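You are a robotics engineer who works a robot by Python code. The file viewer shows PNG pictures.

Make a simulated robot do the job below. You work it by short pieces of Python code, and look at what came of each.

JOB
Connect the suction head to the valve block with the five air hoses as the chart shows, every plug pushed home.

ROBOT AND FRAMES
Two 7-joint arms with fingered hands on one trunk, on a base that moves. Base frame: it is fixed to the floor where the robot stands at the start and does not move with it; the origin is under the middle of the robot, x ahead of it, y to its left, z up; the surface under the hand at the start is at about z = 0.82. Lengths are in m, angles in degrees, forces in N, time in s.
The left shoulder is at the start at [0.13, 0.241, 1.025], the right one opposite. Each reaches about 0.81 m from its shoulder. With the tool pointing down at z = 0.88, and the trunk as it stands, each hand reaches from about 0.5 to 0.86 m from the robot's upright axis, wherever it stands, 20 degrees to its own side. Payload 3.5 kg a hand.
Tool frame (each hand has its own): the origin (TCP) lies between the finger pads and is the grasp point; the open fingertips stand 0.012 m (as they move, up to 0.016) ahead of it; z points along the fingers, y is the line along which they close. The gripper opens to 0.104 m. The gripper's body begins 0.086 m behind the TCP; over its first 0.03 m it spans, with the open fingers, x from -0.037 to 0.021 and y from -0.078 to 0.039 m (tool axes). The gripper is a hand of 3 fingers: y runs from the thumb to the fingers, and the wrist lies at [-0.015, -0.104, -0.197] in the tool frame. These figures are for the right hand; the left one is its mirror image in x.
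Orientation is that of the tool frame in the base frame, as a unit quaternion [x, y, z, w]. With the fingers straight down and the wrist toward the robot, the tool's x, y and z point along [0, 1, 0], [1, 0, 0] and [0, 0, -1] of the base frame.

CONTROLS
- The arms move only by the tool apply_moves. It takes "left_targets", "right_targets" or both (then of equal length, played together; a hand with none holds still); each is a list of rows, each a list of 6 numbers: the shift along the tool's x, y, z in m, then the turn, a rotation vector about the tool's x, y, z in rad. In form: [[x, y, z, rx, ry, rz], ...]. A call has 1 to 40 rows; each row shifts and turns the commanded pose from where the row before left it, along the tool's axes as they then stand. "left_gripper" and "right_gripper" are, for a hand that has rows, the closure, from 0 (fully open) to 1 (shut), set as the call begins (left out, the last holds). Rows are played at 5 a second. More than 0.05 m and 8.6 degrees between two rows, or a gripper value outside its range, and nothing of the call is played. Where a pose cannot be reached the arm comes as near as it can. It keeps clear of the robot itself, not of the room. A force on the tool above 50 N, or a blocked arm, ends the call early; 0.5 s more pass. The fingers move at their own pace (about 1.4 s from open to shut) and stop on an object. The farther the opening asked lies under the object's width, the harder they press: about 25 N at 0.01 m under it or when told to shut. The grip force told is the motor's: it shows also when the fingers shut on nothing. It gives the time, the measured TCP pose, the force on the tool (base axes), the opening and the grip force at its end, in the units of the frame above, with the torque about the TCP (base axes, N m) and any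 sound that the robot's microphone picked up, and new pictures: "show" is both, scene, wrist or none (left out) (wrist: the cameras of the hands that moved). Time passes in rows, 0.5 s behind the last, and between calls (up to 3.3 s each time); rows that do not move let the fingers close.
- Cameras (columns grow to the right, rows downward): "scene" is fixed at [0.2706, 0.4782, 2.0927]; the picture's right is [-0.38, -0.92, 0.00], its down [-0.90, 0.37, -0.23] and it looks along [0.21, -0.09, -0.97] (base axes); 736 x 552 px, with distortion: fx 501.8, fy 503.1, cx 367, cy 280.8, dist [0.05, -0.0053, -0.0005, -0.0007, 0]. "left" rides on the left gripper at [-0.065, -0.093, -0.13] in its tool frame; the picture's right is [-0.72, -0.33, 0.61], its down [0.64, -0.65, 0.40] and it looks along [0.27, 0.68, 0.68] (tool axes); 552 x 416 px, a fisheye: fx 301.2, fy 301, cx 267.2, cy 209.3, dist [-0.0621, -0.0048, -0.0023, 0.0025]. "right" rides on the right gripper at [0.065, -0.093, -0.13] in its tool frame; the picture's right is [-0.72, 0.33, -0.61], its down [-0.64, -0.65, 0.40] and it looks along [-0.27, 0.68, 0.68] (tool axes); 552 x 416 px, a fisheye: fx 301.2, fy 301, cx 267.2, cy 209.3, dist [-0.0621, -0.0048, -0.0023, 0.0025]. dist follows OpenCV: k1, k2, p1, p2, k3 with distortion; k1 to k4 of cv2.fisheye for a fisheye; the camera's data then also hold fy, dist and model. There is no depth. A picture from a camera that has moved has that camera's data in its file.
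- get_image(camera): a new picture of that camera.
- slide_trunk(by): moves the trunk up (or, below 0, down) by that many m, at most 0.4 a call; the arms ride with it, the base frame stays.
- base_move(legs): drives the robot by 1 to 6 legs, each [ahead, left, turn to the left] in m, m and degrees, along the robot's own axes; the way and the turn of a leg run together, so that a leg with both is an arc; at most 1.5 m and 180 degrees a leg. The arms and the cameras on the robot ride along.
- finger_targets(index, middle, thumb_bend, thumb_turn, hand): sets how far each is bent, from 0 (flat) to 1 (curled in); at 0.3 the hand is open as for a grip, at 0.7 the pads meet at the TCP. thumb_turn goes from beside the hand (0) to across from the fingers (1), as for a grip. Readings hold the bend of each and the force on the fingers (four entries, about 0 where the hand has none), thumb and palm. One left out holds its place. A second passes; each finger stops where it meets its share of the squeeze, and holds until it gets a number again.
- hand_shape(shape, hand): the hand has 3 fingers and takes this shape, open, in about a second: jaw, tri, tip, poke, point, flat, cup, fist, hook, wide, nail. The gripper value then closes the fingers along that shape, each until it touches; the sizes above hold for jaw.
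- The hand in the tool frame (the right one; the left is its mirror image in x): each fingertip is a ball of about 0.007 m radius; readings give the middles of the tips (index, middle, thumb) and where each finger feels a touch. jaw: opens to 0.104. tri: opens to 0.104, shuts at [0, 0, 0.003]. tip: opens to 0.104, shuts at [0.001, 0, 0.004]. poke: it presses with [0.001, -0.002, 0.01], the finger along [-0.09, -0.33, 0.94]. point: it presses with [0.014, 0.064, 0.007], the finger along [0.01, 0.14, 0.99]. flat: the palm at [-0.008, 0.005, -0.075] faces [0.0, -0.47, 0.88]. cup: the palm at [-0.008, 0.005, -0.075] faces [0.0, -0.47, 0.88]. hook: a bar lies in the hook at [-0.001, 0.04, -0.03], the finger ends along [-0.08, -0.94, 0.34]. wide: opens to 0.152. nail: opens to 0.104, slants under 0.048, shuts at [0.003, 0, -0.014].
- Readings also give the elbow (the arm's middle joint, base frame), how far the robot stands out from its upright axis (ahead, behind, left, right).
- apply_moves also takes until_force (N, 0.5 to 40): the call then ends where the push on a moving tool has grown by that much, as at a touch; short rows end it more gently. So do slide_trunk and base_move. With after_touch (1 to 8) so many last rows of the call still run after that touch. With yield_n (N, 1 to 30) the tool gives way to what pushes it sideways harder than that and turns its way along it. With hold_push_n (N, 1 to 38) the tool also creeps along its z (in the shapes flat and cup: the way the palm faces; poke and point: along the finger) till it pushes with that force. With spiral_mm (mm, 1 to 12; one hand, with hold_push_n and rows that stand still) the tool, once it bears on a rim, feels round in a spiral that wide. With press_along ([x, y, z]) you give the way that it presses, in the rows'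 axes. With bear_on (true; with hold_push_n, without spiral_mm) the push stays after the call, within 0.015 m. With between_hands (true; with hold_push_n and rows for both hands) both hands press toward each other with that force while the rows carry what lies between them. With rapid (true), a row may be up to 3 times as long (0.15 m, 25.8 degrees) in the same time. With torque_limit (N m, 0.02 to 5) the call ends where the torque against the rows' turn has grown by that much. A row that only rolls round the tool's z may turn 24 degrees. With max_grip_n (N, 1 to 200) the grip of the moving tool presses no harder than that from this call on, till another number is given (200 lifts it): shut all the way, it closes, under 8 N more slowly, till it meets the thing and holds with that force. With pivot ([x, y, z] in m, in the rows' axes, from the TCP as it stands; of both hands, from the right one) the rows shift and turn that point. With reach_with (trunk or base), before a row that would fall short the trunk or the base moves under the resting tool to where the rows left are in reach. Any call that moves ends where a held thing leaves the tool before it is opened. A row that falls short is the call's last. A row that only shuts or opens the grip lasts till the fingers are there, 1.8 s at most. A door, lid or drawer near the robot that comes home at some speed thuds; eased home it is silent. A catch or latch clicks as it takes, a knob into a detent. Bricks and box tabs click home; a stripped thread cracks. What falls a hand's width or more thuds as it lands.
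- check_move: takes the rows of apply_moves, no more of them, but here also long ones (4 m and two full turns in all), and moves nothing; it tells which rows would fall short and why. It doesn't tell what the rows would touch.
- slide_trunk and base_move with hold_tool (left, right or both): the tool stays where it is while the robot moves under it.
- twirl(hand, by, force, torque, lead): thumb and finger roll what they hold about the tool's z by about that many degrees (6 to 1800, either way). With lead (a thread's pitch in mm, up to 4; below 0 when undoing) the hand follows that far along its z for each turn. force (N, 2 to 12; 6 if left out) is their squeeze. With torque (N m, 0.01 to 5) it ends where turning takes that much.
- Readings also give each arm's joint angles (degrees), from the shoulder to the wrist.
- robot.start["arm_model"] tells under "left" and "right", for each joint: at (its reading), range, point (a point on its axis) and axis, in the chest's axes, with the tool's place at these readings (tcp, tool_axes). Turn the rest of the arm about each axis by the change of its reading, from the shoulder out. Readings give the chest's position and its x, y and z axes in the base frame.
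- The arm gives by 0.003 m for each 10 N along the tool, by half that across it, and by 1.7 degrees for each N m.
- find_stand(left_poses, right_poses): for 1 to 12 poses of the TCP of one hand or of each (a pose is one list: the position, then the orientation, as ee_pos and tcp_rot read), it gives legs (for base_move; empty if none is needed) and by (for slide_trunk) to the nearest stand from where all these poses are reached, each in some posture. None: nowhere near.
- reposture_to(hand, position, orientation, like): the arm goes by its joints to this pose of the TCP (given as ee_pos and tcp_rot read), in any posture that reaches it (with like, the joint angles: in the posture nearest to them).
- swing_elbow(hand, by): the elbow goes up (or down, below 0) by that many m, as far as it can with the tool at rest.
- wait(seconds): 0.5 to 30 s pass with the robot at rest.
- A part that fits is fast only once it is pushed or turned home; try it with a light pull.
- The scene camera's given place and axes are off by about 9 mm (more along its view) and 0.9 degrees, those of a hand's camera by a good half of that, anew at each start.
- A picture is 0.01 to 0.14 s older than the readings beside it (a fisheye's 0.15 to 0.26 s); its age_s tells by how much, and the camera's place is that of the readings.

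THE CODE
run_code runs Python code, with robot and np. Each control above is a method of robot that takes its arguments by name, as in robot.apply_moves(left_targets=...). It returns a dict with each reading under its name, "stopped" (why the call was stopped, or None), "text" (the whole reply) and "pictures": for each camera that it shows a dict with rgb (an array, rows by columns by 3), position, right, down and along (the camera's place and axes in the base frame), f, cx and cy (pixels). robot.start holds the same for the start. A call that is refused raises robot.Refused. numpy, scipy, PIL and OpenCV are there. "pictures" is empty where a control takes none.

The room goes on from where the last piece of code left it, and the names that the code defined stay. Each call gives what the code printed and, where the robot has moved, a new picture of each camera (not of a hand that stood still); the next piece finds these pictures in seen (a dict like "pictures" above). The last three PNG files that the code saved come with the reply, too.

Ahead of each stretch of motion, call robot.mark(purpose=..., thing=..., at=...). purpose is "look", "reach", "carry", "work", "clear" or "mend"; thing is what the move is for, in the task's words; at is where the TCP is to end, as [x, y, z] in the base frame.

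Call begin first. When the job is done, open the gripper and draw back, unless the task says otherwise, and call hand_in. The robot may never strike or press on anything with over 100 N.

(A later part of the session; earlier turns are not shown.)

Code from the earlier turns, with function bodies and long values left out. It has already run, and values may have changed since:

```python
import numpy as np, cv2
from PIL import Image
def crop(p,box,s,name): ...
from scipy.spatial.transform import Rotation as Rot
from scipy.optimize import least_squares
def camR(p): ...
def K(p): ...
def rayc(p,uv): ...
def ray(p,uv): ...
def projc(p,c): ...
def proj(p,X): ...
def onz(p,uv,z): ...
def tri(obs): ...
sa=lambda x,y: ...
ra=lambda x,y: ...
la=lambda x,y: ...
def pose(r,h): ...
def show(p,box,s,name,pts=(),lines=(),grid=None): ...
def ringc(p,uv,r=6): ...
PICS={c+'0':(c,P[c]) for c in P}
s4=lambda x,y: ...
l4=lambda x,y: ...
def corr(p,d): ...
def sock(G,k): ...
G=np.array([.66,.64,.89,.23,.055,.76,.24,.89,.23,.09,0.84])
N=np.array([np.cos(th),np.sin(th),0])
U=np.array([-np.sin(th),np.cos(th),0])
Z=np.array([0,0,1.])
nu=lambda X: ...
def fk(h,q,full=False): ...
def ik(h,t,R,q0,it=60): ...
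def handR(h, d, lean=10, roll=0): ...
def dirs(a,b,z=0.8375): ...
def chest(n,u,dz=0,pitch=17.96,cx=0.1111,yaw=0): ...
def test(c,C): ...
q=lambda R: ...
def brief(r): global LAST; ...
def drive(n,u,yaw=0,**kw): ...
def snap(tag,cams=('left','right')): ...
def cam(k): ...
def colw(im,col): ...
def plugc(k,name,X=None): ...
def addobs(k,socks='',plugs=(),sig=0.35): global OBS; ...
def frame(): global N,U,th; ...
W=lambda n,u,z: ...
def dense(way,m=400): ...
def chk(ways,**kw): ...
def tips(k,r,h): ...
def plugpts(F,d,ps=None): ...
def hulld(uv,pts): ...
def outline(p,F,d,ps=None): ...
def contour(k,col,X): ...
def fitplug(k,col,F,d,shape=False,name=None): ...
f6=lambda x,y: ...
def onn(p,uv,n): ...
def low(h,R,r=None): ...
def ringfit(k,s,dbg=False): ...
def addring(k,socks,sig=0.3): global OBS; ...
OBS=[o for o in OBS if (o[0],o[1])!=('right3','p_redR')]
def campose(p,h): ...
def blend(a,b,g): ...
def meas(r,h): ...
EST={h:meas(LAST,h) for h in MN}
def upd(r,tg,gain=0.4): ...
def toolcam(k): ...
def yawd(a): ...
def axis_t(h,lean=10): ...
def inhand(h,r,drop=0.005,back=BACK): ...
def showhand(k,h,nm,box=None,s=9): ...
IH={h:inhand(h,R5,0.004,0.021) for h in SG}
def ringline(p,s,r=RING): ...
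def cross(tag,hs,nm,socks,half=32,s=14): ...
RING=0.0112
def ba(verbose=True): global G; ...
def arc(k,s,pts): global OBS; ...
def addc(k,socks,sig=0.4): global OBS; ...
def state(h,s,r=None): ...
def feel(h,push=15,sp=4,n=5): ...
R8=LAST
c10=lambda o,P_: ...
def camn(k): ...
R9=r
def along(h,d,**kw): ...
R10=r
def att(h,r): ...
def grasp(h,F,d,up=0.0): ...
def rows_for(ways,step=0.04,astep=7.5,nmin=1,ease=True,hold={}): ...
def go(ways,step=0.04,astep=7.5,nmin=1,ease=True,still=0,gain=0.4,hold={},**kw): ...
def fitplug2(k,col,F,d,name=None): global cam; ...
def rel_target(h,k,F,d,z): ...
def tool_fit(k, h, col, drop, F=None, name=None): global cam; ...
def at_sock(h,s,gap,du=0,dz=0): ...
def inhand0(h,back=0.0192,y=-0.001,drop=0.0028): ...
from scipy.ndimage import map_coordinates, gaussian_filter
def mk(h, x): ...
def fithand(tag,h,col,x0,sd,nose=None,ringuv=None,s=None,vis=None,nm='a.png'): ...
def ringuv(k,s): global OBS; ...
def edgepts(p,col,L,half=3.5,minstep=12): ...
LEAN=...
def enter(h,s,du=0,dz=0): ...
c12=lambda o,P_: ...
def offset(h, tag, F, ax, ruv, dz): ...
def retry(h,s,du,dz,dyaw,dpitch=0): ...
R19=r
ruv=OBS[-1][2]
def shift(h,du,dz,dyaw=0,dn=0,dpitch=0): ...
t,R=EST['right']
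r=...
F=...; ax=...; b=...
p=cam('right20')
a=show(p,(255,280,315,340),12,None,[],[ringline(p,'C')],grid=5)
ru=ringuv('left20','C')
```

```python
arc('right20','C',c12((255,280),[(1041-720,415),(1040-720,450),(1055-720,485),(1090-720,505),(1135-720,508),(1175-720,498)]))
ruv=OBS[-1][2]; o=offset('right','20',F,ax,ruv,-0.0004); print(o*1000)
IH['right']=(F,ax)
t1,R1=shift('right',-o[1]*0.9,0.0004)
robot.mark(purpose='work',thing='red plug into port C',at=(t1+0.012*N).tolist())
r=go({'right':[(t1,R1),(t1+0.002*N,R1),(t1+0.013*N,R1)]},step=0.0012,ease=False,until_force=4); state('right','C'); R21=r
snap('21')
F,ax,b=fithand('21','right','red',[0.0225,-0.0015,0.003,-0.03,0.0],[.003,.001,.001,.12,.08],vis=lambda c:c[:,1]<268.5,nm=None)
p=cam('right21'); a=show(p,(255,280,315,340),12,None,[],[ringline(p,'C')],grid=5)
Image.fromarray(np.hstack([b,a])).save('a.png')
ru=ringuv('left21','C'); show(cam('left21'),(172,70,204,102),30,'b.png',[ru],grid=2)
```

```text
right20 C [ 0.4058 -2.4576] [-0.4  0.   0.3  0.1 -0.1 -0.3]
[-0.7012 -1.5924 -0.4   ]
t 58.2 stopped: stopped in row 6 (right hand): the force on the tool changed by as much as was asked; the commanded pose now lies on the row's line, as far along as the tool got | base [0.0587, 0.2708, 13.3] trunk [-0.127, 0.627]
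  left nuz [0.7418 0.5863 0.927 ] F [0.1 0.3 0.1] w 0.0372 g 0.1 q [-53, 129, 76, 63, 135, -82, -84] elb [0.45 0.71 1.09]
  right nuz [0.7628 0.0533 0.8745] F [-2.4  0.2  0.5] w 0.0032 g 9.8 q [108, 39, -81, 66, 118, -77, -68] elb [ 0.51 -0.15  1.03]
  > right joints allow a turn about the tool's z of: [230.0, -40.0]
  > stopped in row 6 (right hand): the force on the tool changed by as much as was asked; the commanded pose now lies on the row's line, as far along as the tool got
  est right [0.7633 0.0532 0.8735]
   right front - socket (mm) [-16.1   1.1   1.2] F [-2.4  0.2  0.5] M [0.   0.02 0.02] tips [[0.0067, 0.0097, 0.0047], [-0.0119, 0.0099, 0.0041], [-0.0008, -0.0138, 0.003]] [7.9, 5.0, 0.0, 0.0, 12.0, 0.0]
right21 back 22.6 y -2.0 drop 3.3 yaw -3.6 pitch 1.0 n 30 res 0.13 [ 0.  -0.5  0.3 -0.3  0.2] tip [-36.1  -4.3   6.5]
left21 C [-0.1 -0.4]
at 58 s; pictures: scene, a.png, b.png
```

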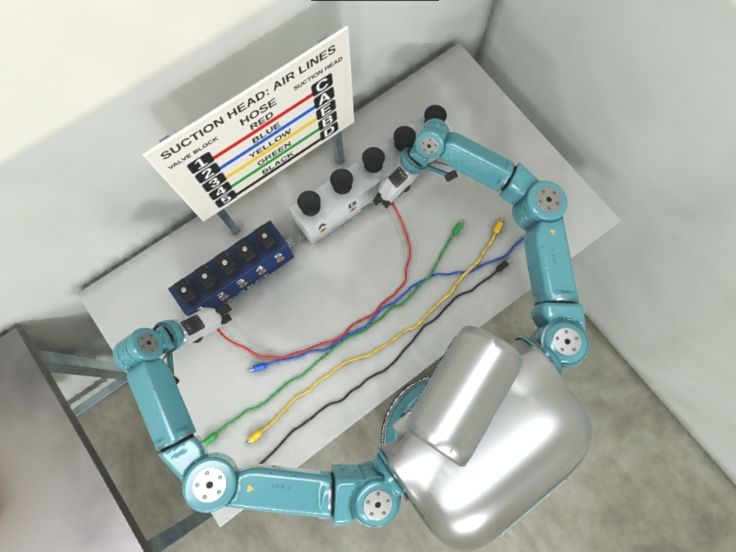

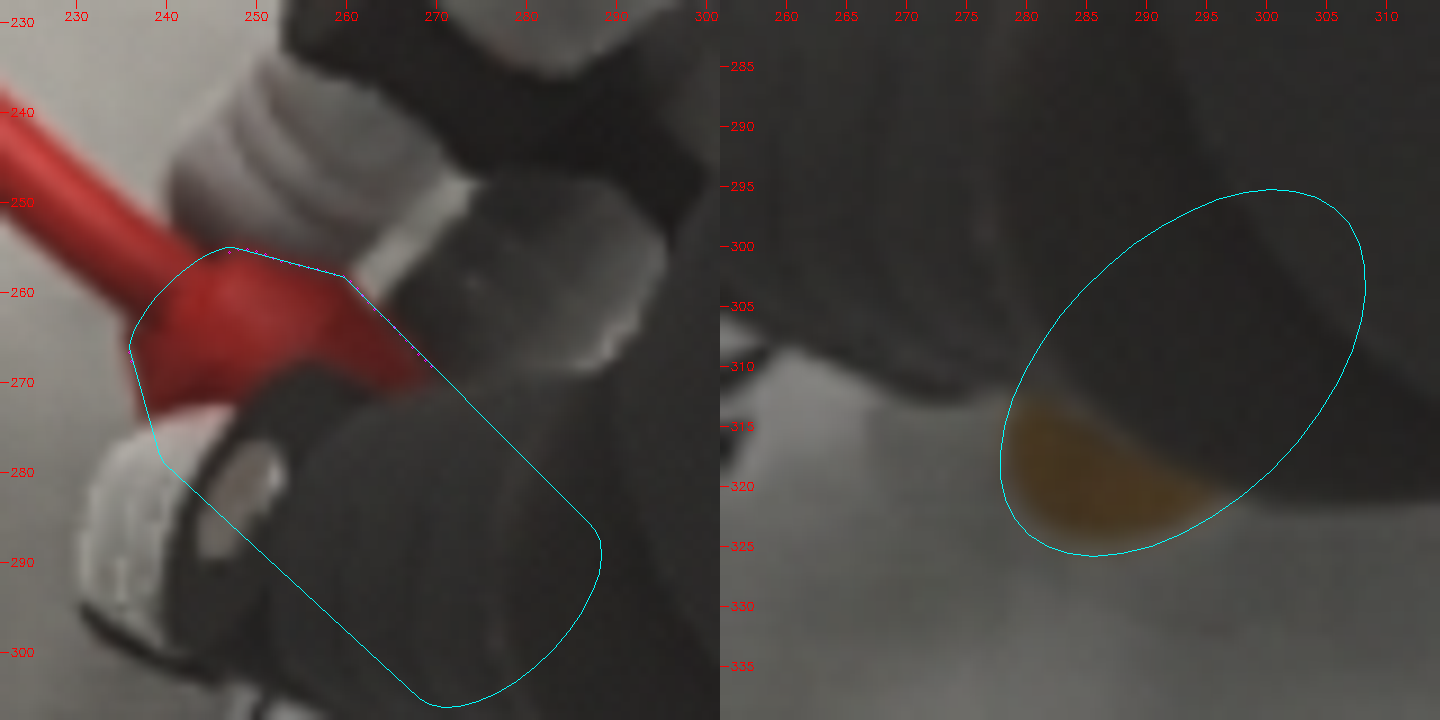

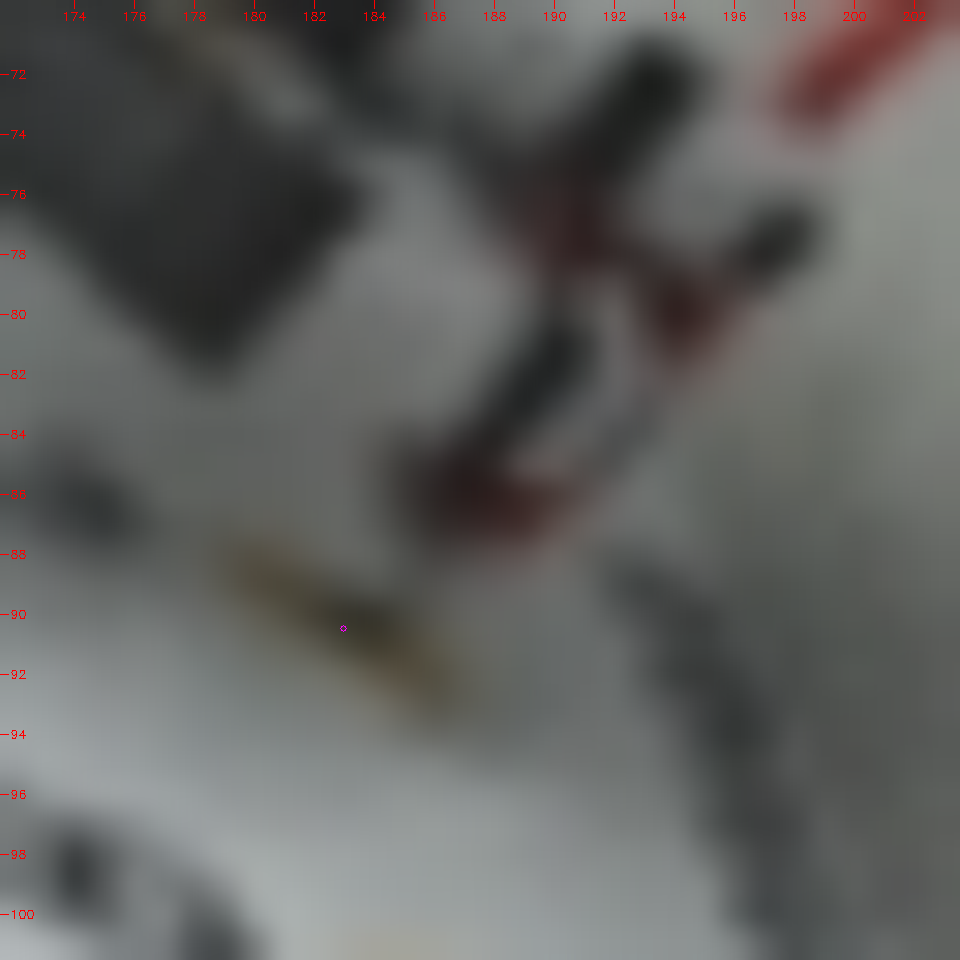

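```python
def autoarc(k,s,nm=None):
    # outer edge of the ring's visible part
    p=cam(k); X=sock(G,s); L=ringline(p,s); im=p['rgb'].astype(float); w=gaussian_filter(np.minimum(im[...,0],im[...,1]*1.3)-im[...,2],0.5); br=im.mean(-1)
    sh=np.zeros(2); uv=proj(p,X); an=np.linspace(0,2*np.pi,120,endpoint=False); C=proj(p,X+RING*(np.outer(np.cos(an),U)+np.outer(np.sin(an),Z)))
    T=np.roll(C,-1,0)-np.roll(C,1,0); Nn=np.c_[T[:,1],-T[:,0]]; Nn/=np.linalg.norm(Nn,axis=1)[:,None]; Nn*=np.sign(((C-uv)*Nn).sum(1))[:,None]
    for half in(6,3,2):
        ts=np.arange(-half-2,half+2.01,0.25); pts=[]
        for q,n in zip(C+sh,Nn):
            if n[1]<0.0: continue
            v=map_coordinates(w,[q[1]+ts*n[1],q[0]+ts*n[0]],order=3); g=-np.gradient(v,0.25); i=np.argmax(np.where(np.abs(ts)<=half,g,-99)); lo,hi=max(i-8,0),min(i+9,len(ts))
            if v[lo]-v[hi-1]>14 and v[lo]>18 and abs(ts[i])<half:
                gg=np.clip(g[lo:hi]-0.3*g[i],0,None); pts.append(q+n*(gg*ts[lo:hi]).sum()/gg.sum())
        if len(pts)<4: print('no arc'); return None
        pts=np.array(pts); sh=least_squares(lambda x:np.r_[hulld(C+x,pts)/0.4,x/3],sh,loss='cauchy').x
    print(k,s,'ring shift',sh.round(2),len(pts))
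    if nm: u=uv.astype(int); show(p,(u[0]-30,u[1]-30,u[0]+30,u[1]+30),10,nm,[(*q,0.12) for q in pts],[C+sh])
    return uv+sh
E0=dict(EST); L0=LEAN; LEAN=10
for tg_,v,r_ in(('7',257,None),('8',259,R8),('9',257,R9),('10',255,R10)):
    EST['left']=campose(PICS['left'+tg_][1],'left')
    F_,a_,_=fithand(tg_,'left','red',[0.021,0.0003,0.0045,0,0],[.003,.001,.0007,.12,.01],vis=lambda c:c[:,1]<v,nm=None)
    ruv=autoarc('left'+tg_,'1','a.png'); 
    if tg_ in('9','10'): F_=F_-0.007*a_
    print('   offset',offset('left',tg_,F_,a_,ruv,0)*1000)
LEAN=L0
for tg_ in('18','19','20','21'):
    EST['right']=campose(PICS['right'+tg_][1],'right')
    F_,a_,_=fithand(tg_,'right','red',[0.0225,-0.0015,0.003,-0.03,0.0],[.003,.001,.001,.12,.08],vis=lambda c:c[:,1]<268.5,nm=None)
    ruv=autoarc('right'+tg_,'C','b.png'); print('   offset',offset('right',tg_,F_,a_,ruv,0)*1000)
EST.update(E0)
```

```text
left7 back 20.5 y 0.1 drop 4.6 yaw -5.6 pitch 0.0 n 34 res 0.15 [-0.2 -0.2  0.1 -0.8  0. ] tip [33.  -3.2 10.5]
left7 1 ring shift [-0.94  0.35] 37
   offset [-2.2365  3.8439  0.    ]
left8 back 21.5 y -0.9 drop 4.8 yaw 0.9 pitch -0.0 n 31 res 0.12 [ 0.2 -1.2  0.4  0.1 -0.1] tip [34.1 -0.3 10.8]
left8 1 ring shift [0.38 1.13] 26
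   offset [-3.4606  4.0554 -0.    ]
left9 back 20.6 y -0.7 drop 4.8 yaw 1.0 pitch -0.0 n 30 res 0.17 [-0.1 -1.   0.5  0.1 -0. ] tip [33.2 -0.1 10.7]
left9 1 ring shift [0.99 0.31] 37
   offset [-1.0252 -3.2668 -0.    ]
left10 back 19.4 y -0.3 drop 4.9 yaw 0.2 pitch -0.1 n 30 res 0.29 [-0.5 -0.6  0.5  0.  -0.1] tip [32.1 -0.2 10.6]
left10 1 ring shift [2.07 1.07] 38
   offset [ 0.1332 -3.6663 -0.    ]
right18 back 23.0 y -1.1 drop 2.4 yaw -6.7 pitch 0.9 n 34 res 0.17 [ 0.2  0.4 -0.6 -0.7  0.2] tip [-36.4  -5.4   5.5]
right18 C ring shift [ 2.69 -2.13] 20
   offset [-0.7963 -3.3233  0.    ]
right19 back 22.4 y -1.6 drop 2.8 yaw -1.2 pitch 0.9 n 33 res 0.2 [-0.  -0.1 -0.2  0.1  0.2] tip [-36.1  -2.3   5.9]
right19 C ring shift [-0.27  0.22] 29
   offset [-0.3408  1.8652 -0.    ]
right20 back 22.6 y -2.0 drop 3.2 yaw -2.3 pitch 1.0 n 30 res 0.16 [ 0.  -0.5  0.2 -0.1  0.2] tip [-36.2  -3.5   6.4]
right20 C ring shift [ 0.65 -2.65] 24
   offset [-1.1949 -2.1336 -0.    ]
right21 back 22.6 y -2.0 drop 3.3 yaw -3.6 pitch 1.0 n 30 res 0.13 [ 0.  -0.5  0.3 -0.3  0.2] tip [-36.1  -4.3   6.5]
right21 C ring shift [ 0.5 -0.6] 33
   offset [-0.3976 -0.1537 -0.    ]
at 58 s; pictures: a.png, b.png
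```

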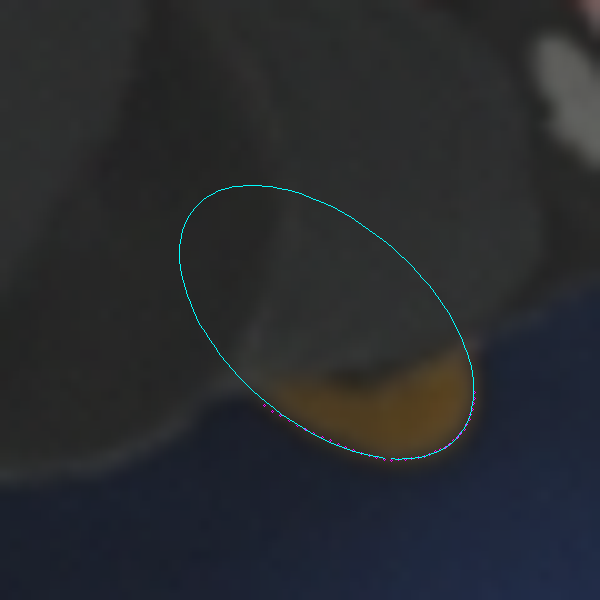

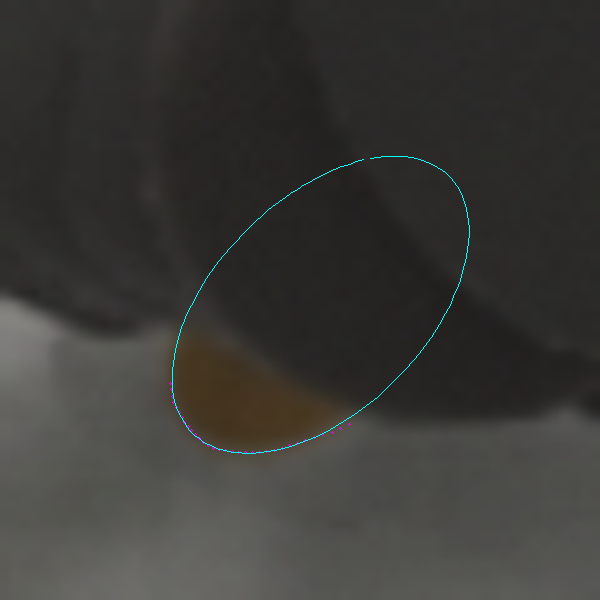

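```python
def slide(h,steps,push=2,still=2,**kw):
    R=EST[h][1]; rows=[[*map(float,R.T@(du*U+dz*Z)),0,0,0] for du,dz in steps]+[[0.]*6]*still
    r=brief(robot.apply_moves(**{h+'_targets':rows},hold_push_n=push,press_along=(R.T@N).tolist(),**kw)); upd(r,{h:None}); return r
robot.mark(purpose='mend',thing='red plug into port C',at=(EST['right'][0]+0.008*N+0.003*U).tolist())
r=slide('right',[(0.0006,0.0002)]*3+[(0.0005,0)]*5); state('right','C'); R22=r
snap('22')
F,ax,b=fithand('22','right','red',[0.0225,-0.0015,0.003,-0.03,0.0],[.003,.001,.001,.12,.08],vis=lambda c:c[:,1]<268.5,nm=None)
p=cam('right22'); a=show(p,(255,280,315,340),12,None,[],[ringline(p,'C')],grid=5)
Image.fromarray(np.hstack([b,a])).save('a.png')
ru=ringuv('left22','C'); show(cam('left22'),(172,70,204,102),30,'b.png',[ru],grid=2)
```

```text
t 60.5 stopped: None | base [0.0587, 0.2707, 13.3] trunk [-0.127, 0.627]
  left nuz [0.7419 0.5861 0.9269] F [-0.  -0.9 -0.1] w 0.0372 g 0.1 q [-53, 129, 76, 63, 135, -82, -84] elb [0.45 0.71 1.09]
  right nuz [0.7661 0.0567 0.8742] F [-2.  -0.6 -0.1] w 0.0032 g 6.6 q [108, 38, -81, 66, 118, -77, -68] elb [ 0.51 -0.15  1.03]
  > right joints allow a turn about the tool's z of: [230.0, -40.0]
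  est right [0.7665 0.0566 0.8743]
   right front - socket (mm) [-12.9   4.4   2. ] F [-2.  -0.6 -0.1] M [-0.02 -0.01  0.  ] tips [[0.0069, 0.0093, 0.0049], [-0.0108, 0.0106, 0.0051], [-0.0008, -0.0138, 0.003]] [5.4, 3.4, 0.1, 0.1, 9.8, 0.0]
right22 back 22.5 y -2.3 drop 3.4 yaw -1.8 pitch 1.9 n 29 res 0.27 [ 0.  -0.8  0.4 -0.   0.4] tip [-36.1  -3.5   7.2]
left22 C [ 0.1 -0.4]
at 60 s; pictures: scene, right, a.png, b.png
```

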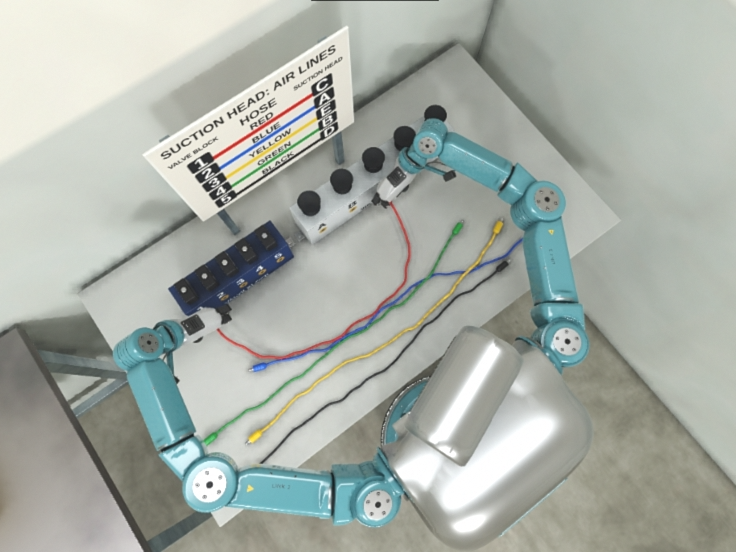

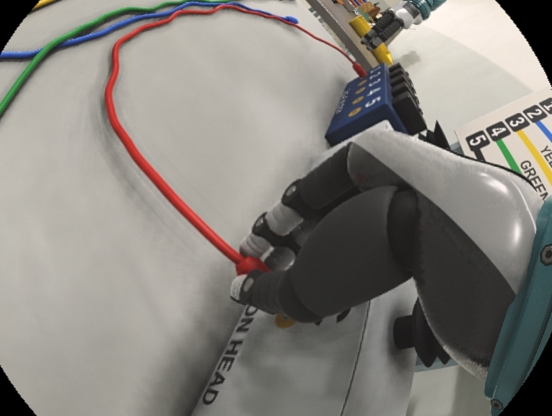

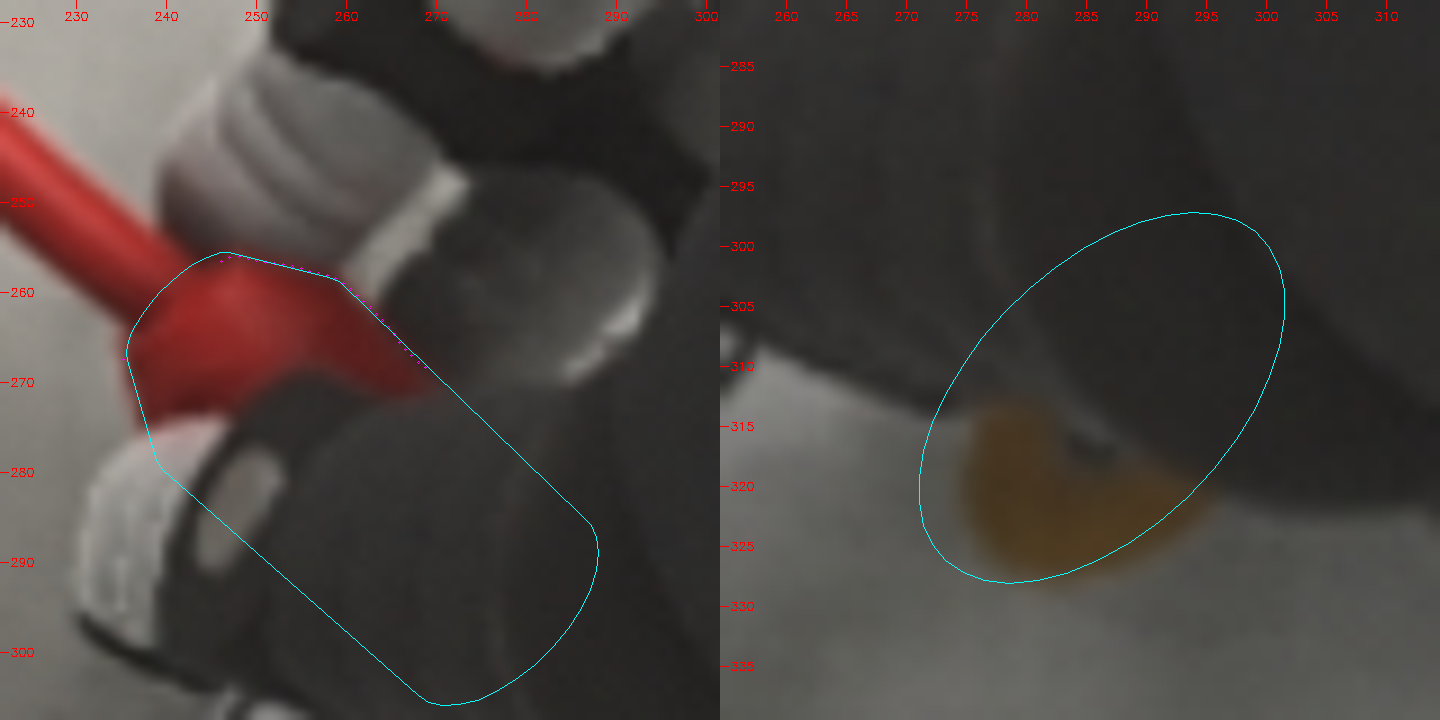

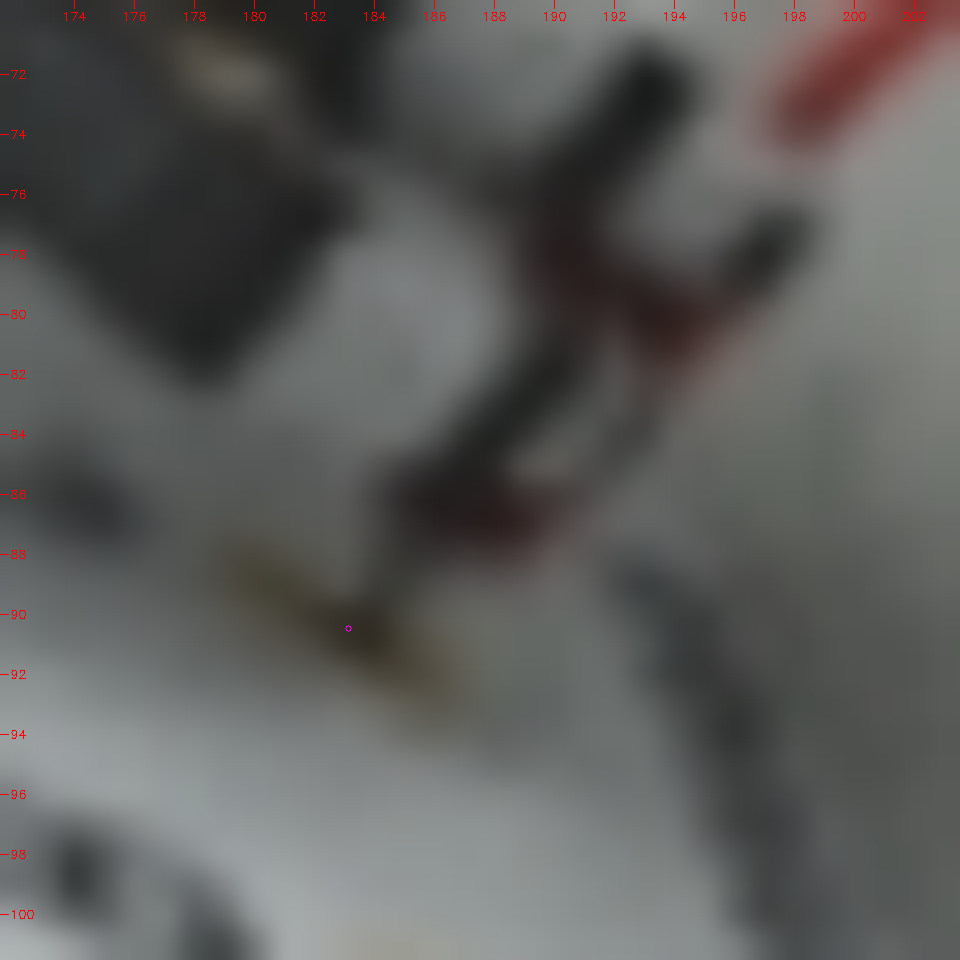

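```python
robot.mark(purpose='work',thing='red plug into port C',at=(EST['right'][0]+0.012*N).tolist())
r=along('right',0.012,step=0.0015,until_force=5,max_grip_n=14); state('right','C'); R23=r
snap('23')
F,ax,b=fithand('23','right','red',[0.0225,-0.0015,0.003,-0.03,0.0],[.003,.001,.001,.12,.08],vis=lambda c:c[:,1]<268.5,nm=None)
p=cam('right23'); a=show(p,(255,280,315,340),12,None,[],[ringline(p,'C')],grid=5)
Image.fromarray(np.hstack([b,a])).save('a.png'); print(autoarc('right22','C'),autoarc('right23','C'))
ru=ringuv('left23','C'); show(cam('left23'),(172,70,204,102),30,'b.png',[ru],grid=2)
```

```text
t 62.0 stopped: stopped in row 5 (right hand): the force on the tool changed by as much as was asked; the commanded pose now lies on the row's line, as far along as the tool got | base [0.0587, 0.2708, 13.3] trunk [-0.127, 0.627]
  left nuz [0.7418 0.5863 0.927 ] F [-1.  -0.3 -0.1] w 0.0372 g 0.1 q [-53, 129, 76, 63, 135, -82, -84] elb [0.45 0.71 1.09]
  right nuz [0.7677 0.057  0.8751] F [-1.6 -1.  -0.3] w 0.0022 g 14.5 q [108, 38, -81, 65, 118, -78, -68] elb [ 0.51 -0.15  1.03]
  > right joints allow a turn about the tool's z of: [230.0, -40.0]
  > stopped in row 5 (right hand): the force on the tool changed by as much as was asked; the commanded pose now lies on the row's line, as far along as the tool got
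  est right [0.7679 0.0572 0.875 ]
   right front - socket (mm) [-11.5   5.    2.7] F [-1.6 -1.  -0.3] M [-0.02  0.01 -0.01] tips [[0.0069, 0.0093, 0.0049], [-0.0102, 0.0103, 0.0048], [0.0015, -0.0129, 0.0036]] [8.9, 5.8, 0.1, 0.2, 16.0, 0.0]
right23 back 21.5 y -2.4 drop 3.4 yaw -2.1 pitch 0.6 n 31 res 0.18 [-0.3 -0.9  0.4 -0.1  0.1] tip [-35.1  -3.7   6.3]
right22 C ring shift [3.48 0.31] 38
right23 C ring shift [ 2.79 -1.93] 38
[289.4291 312.6775] [286.3303 310.713 ]
left23 C [ 0.6 -0.7]
at 62 s; pictures: scene, a.png, b.png
```

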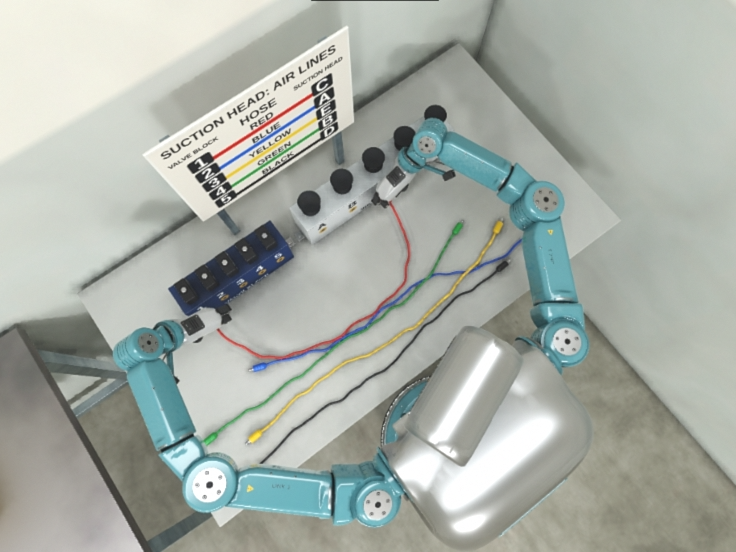

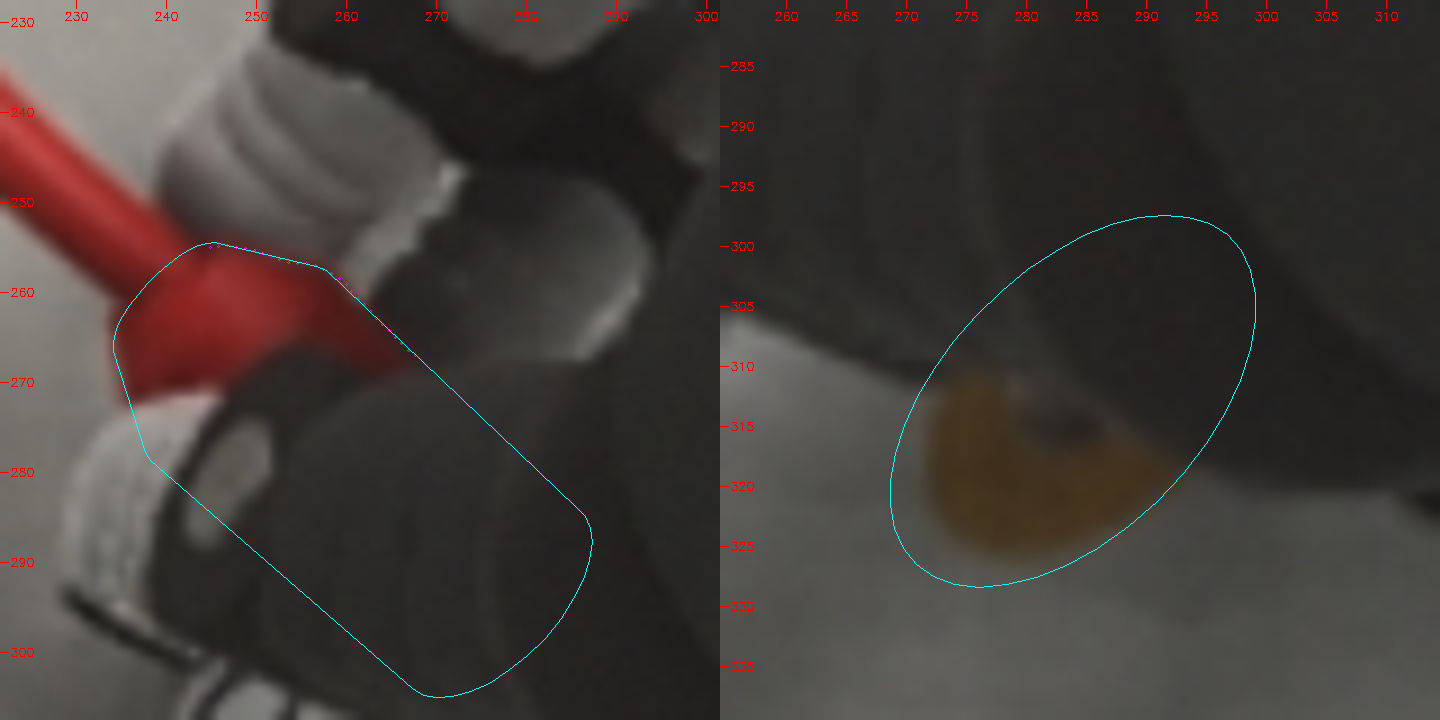

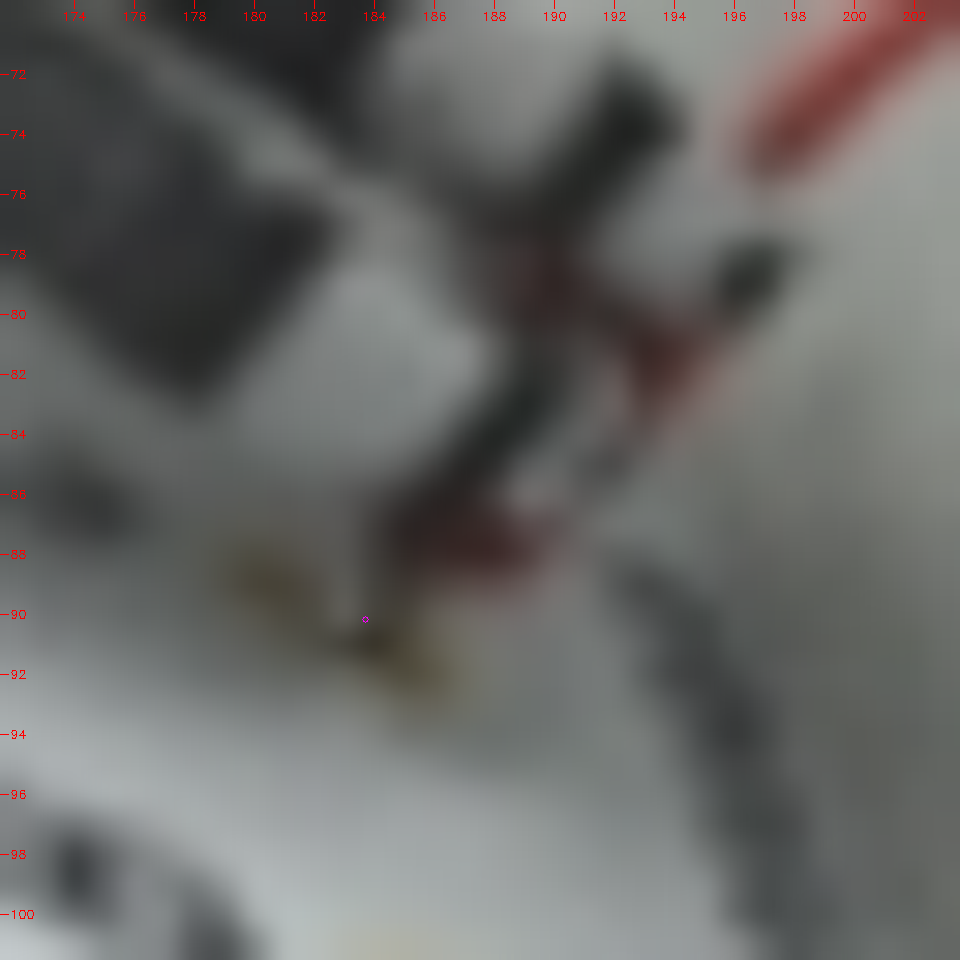

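```python
E0=dict(EST)
for tg_ in('21','22','23'):
    EST['right']=campose(PICS['right'+tg_][1],'right')
    F_,a_,_=fithand(tg_,'right','red',[0.0225,-0.0015,0.003,-0.03,0.0],[.003,.001,.001,.12,.08],vis=lambda c:c[:,1]<267,nm=None)
    ruv=autoarc('right'+tg_,'C'); print('   offset',offset('right',tg_,F_,a_,ruv,0)*1000)
EST.update(E0)
def gam(k,box,s,g=2.5):
    im=PICS[k][1]['rgb'][box[1]:box[3],box[0]:box[2]].astype(float); im=np.clip(im*g,0,255).astype(np.uint8)
    return cv2.resize(im,None,fx=s,fy=s,interpolation=cv2.INTER_CUBIC)
Image.fromarray(np.hstack([gam('right22',(265,295,305,335),16),gam('right23',(265,295,305,335),16)])).save('a.png')
Image.fromarray(np.vstack([np.hstack([gam('left'+a,(174,78,196,98),30,1.8) for a in b]) for b in(('18','21'),('22','23'))])).save('b.png')
```

```text
right21 back 22.6 y -2.0 drop 3.3 yaw -3.7 pitch 1.1 n 27 res 0.13 [ 0.  -0.5  0.3 -0.3  0.2] tip [-36.2  -4.3   6.5]
right21 C ring shift [ 0.5 -0.6] 33
   offset [-0.3902 -0.2361  0.    ]
right22 back 22.7 y -2.2 drop 3.5 yaw -2.3 pitch 1.5 n 24 res 0.17 [ 0.1 -0.7  0.5 -0.1  0.3] tip [-36.2  -3.7   7. ]
right22 C ring shift [3.48 0.31] 38
   offset [1.3631 3.7509 0.    ]
right23 back 21.7 y -2.3 drop 3.5 yaw -2.5 pitch 0.9 n 28 res 0.16 [-0.3 -0.8  0.5 -0.1  0.2] tip [-35.2  -3.9   6.5]
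right23 C ring shift [ 2.79 -1.93] 38
   offset [3.538  4.1671 0.    ]
at 62 s; pictures: a.png, b.png
```

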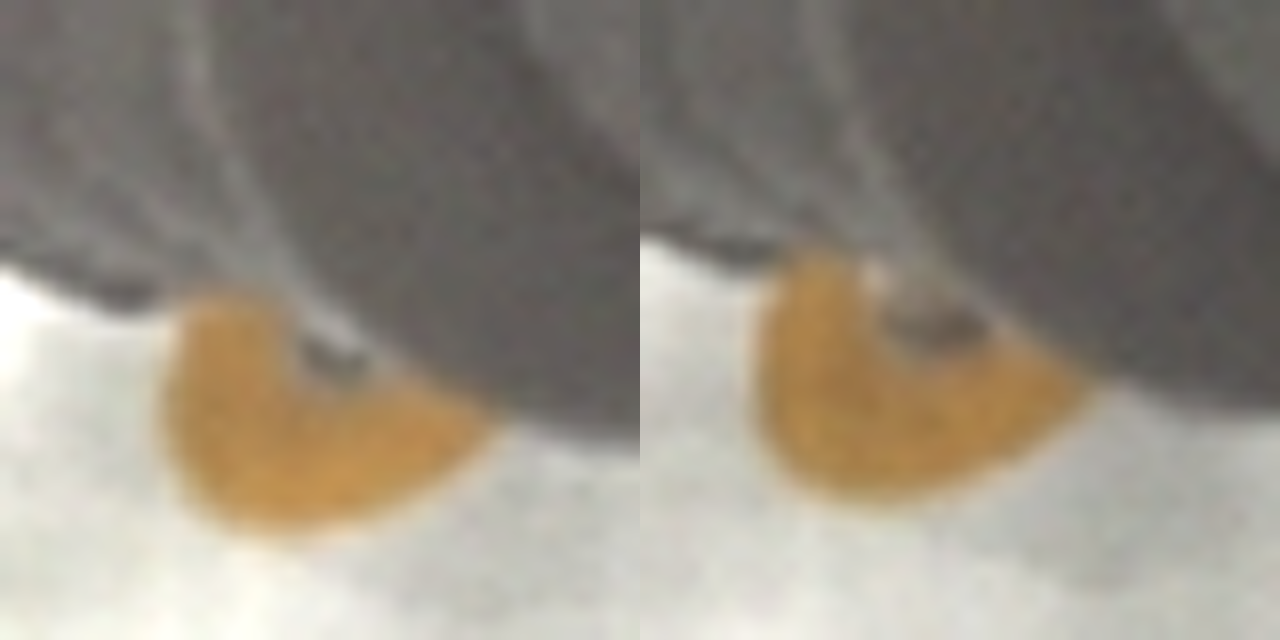

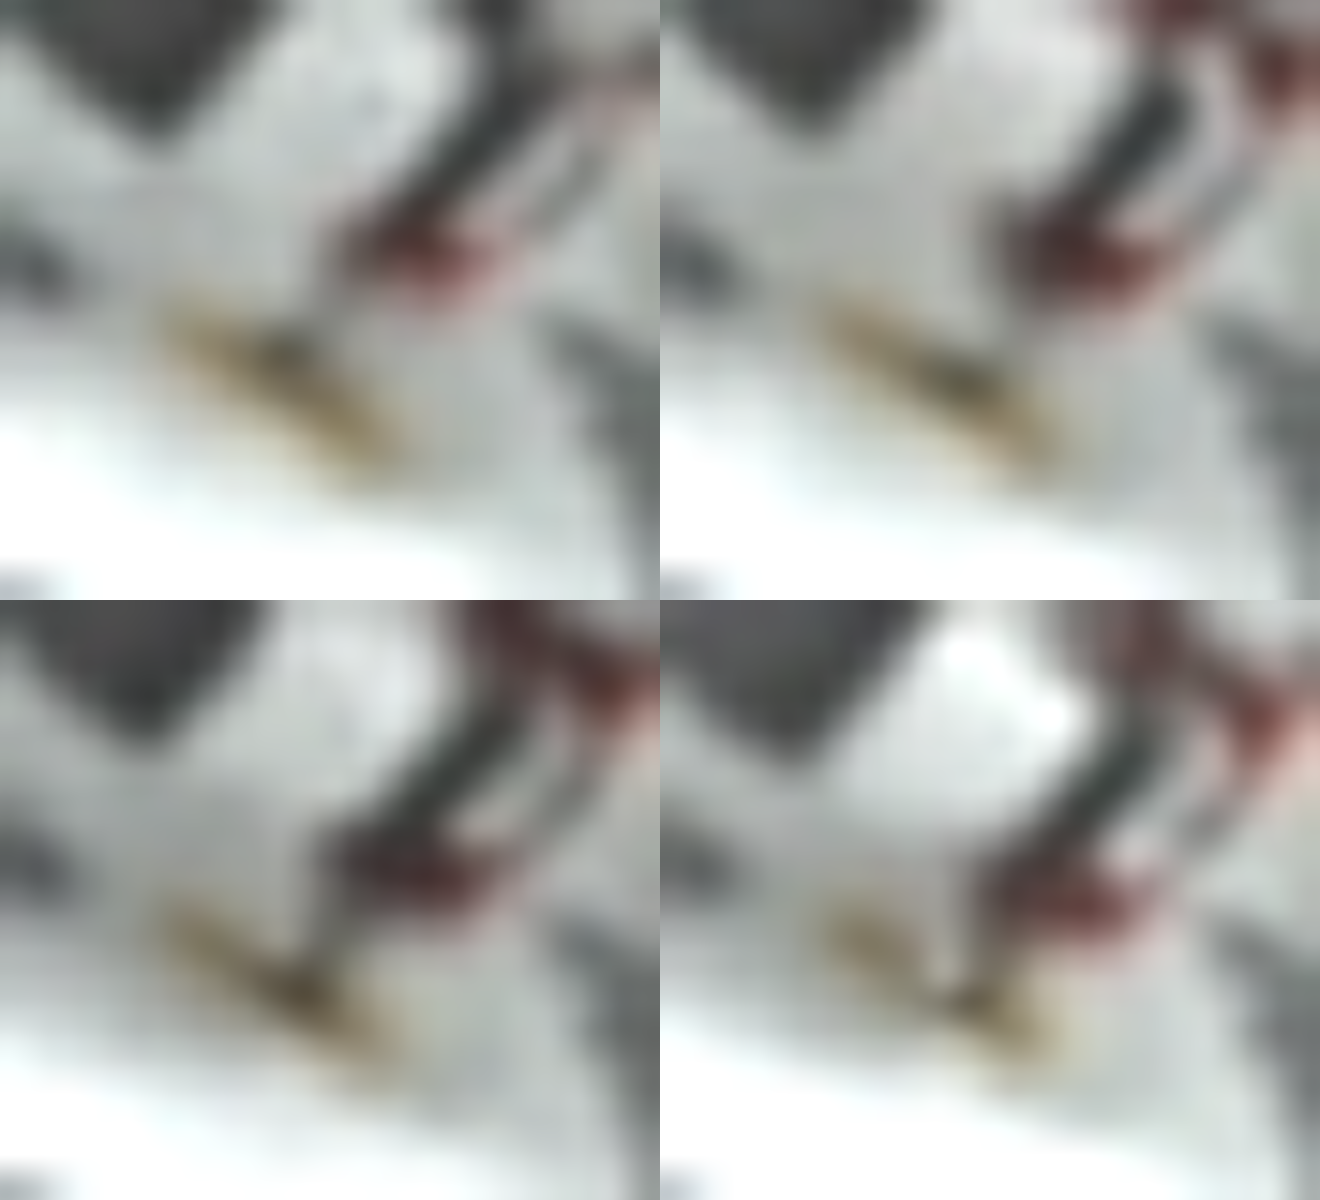

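```python
IH['right']=(F+np.array([0,-0.002,0]),(ax+np.array([0,-0.09,0]))/np.linalg.norm(ax+np.array([0,-0.09,0])))
t1,R1=shift('right',-0.0003,-0.0005,3.5,0.003,-1.0)
robot.mark(purpose='work',thing='red plug into port C',at=(t1+0.010*N).tolist())
r=go({'right':[(t1,R1),(t1+0.022*N,R1)]},step=0.002,astep=1.5,ease=False,until_force=27,max_grip_n=200); state('right','C'); R24=r
snap('24')
a=showhand('right24','right',None,(222,228,322,328),7); ru=proj(cam('left24'),sock(G,'C'))
Image.fromarray(np.hstack([a,show(cam('left24'),(170,68,205,103),20,None)])).save('a.png')
```

```text
t 65.4 stopped: None | base [0.0586, 0.2707, 13.3] trunk [-0.127, 0.627]
  left nuz [0.7397 0.5849 0.9273] F [-0.6 -0.5  0. ] w 0.0372 g 0.1 q [-53, 129, 76, 63, 135, -82, -84] elb [0.45 0.71 1.09]
  right nuz [0.7869 0.0542 0.8759] F [-18.1  -3.3   3. ] w 0.0008 g 5.2 q [108, 31, -79, 52, 118, -83, -77] elb [ 0.52 -0.12  1.03]
  > right joints allow a turn about the tool's z of: [220.0, -20.0]
  err right [-5.5 -0.6  2.2] [-0.15  0.61  0.47] ff [4.4, 9.1, 0.0, 0.1, 9.1, 0.1]
   right front - socket (mm) [6.9 1.1 3.8] F [-18.1  -3.3   3. ] M [-0.01  0.13  0.01] tips [[0.0068, 0.005, 0.0035], [-0.0088, 0.0065, 0.0034], [0.006, -0.008, 0.003]] [4.4, 9.1, 0.0, 0.1, 9.1, 0.1]
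at 65 s; pictures: scene, right, a.png
```

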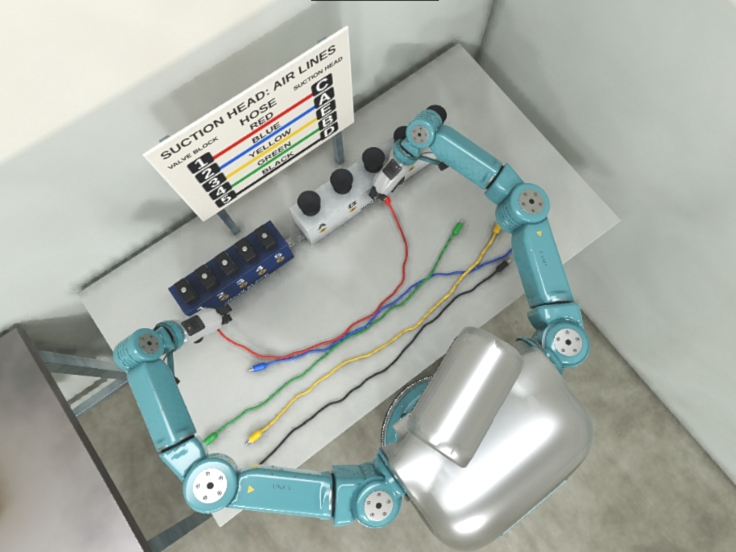

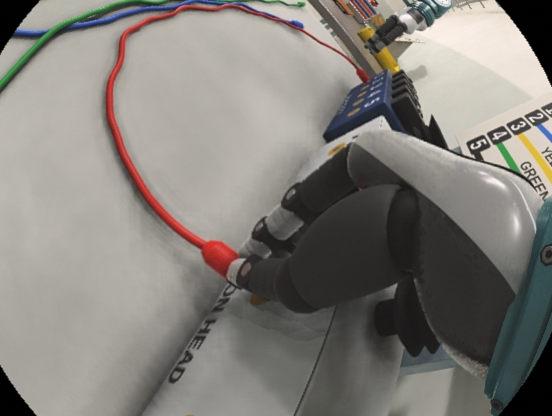

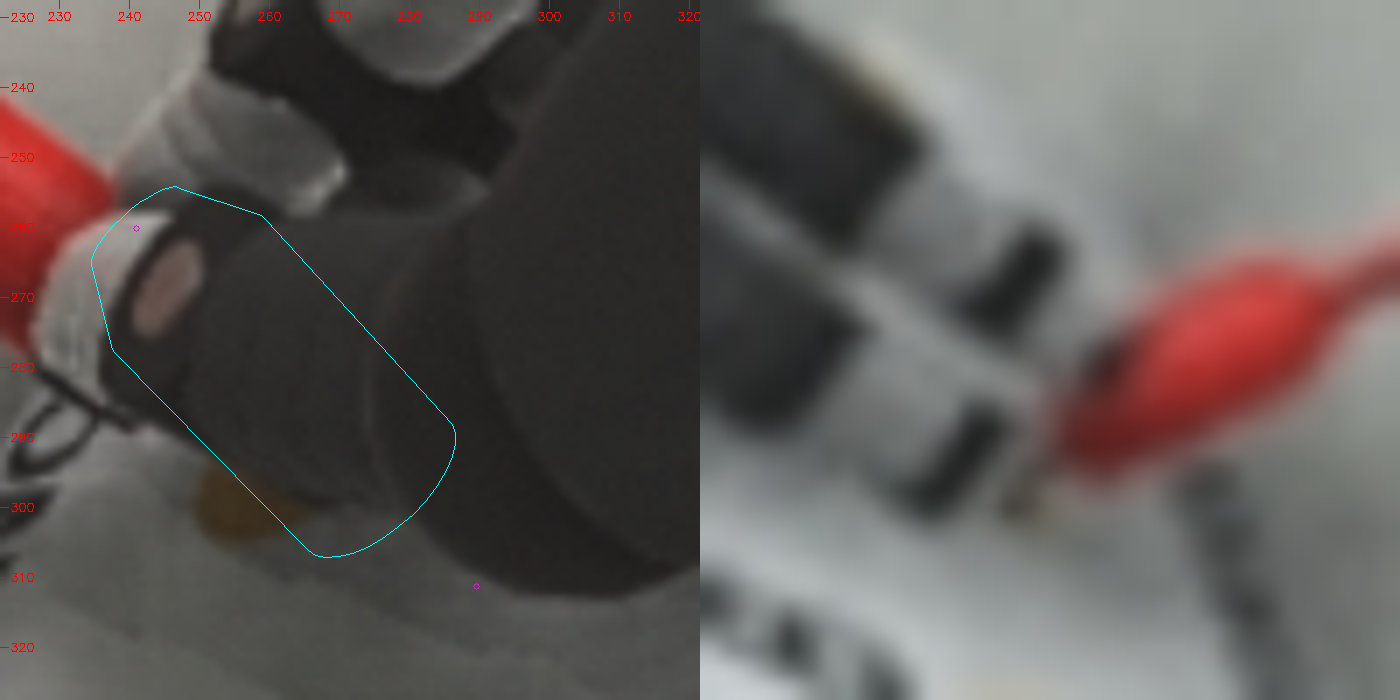

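```python
t,R=EST['right']
robot.mark(purpose='mend',thing='red plug at port C',at=(t-0.035*N+0.02*Z).tolist())
r=go({'right':[(t-0.011*N,R),(t-0.03*N+0.022*Z,R)]},step=0.006,right_gripper=0.6); R25=r
EST['right']=meas(r,'right')
snap('25',('scene','left','right'))
```

```text
t 67.5 stopped: None | base [0.0587, 0.2707, 13.3] trunk [-0.127, 0.627]
  left nuz [0.7409 0.5865 0.9264] F [-0.3 -0.3 -0.9] w 0.0372 g 0.1 q [-53, 129, 76, 63, 135, -82, -84] elb [0.45 0.71 1.09]
  right nuz [0.7634 0.0553 0.8953] F [ 0.6 -0.6  0.8] w 0.0408 g 0.0 q [109, 38, -78, 65, 117, -81, -70] elb [ 0.51 -0.15  1.04]
  > right joints allow a turn about the tool's z of: [240.0, -40.0]
  err right [ 6.3  1.  -3.4] [ 0.19 -0.73 -0.55] ff [0.0, 0.0, 0.0, 0.0, 0.0, 0.0]
at 67 s; pictures: scene, right
```

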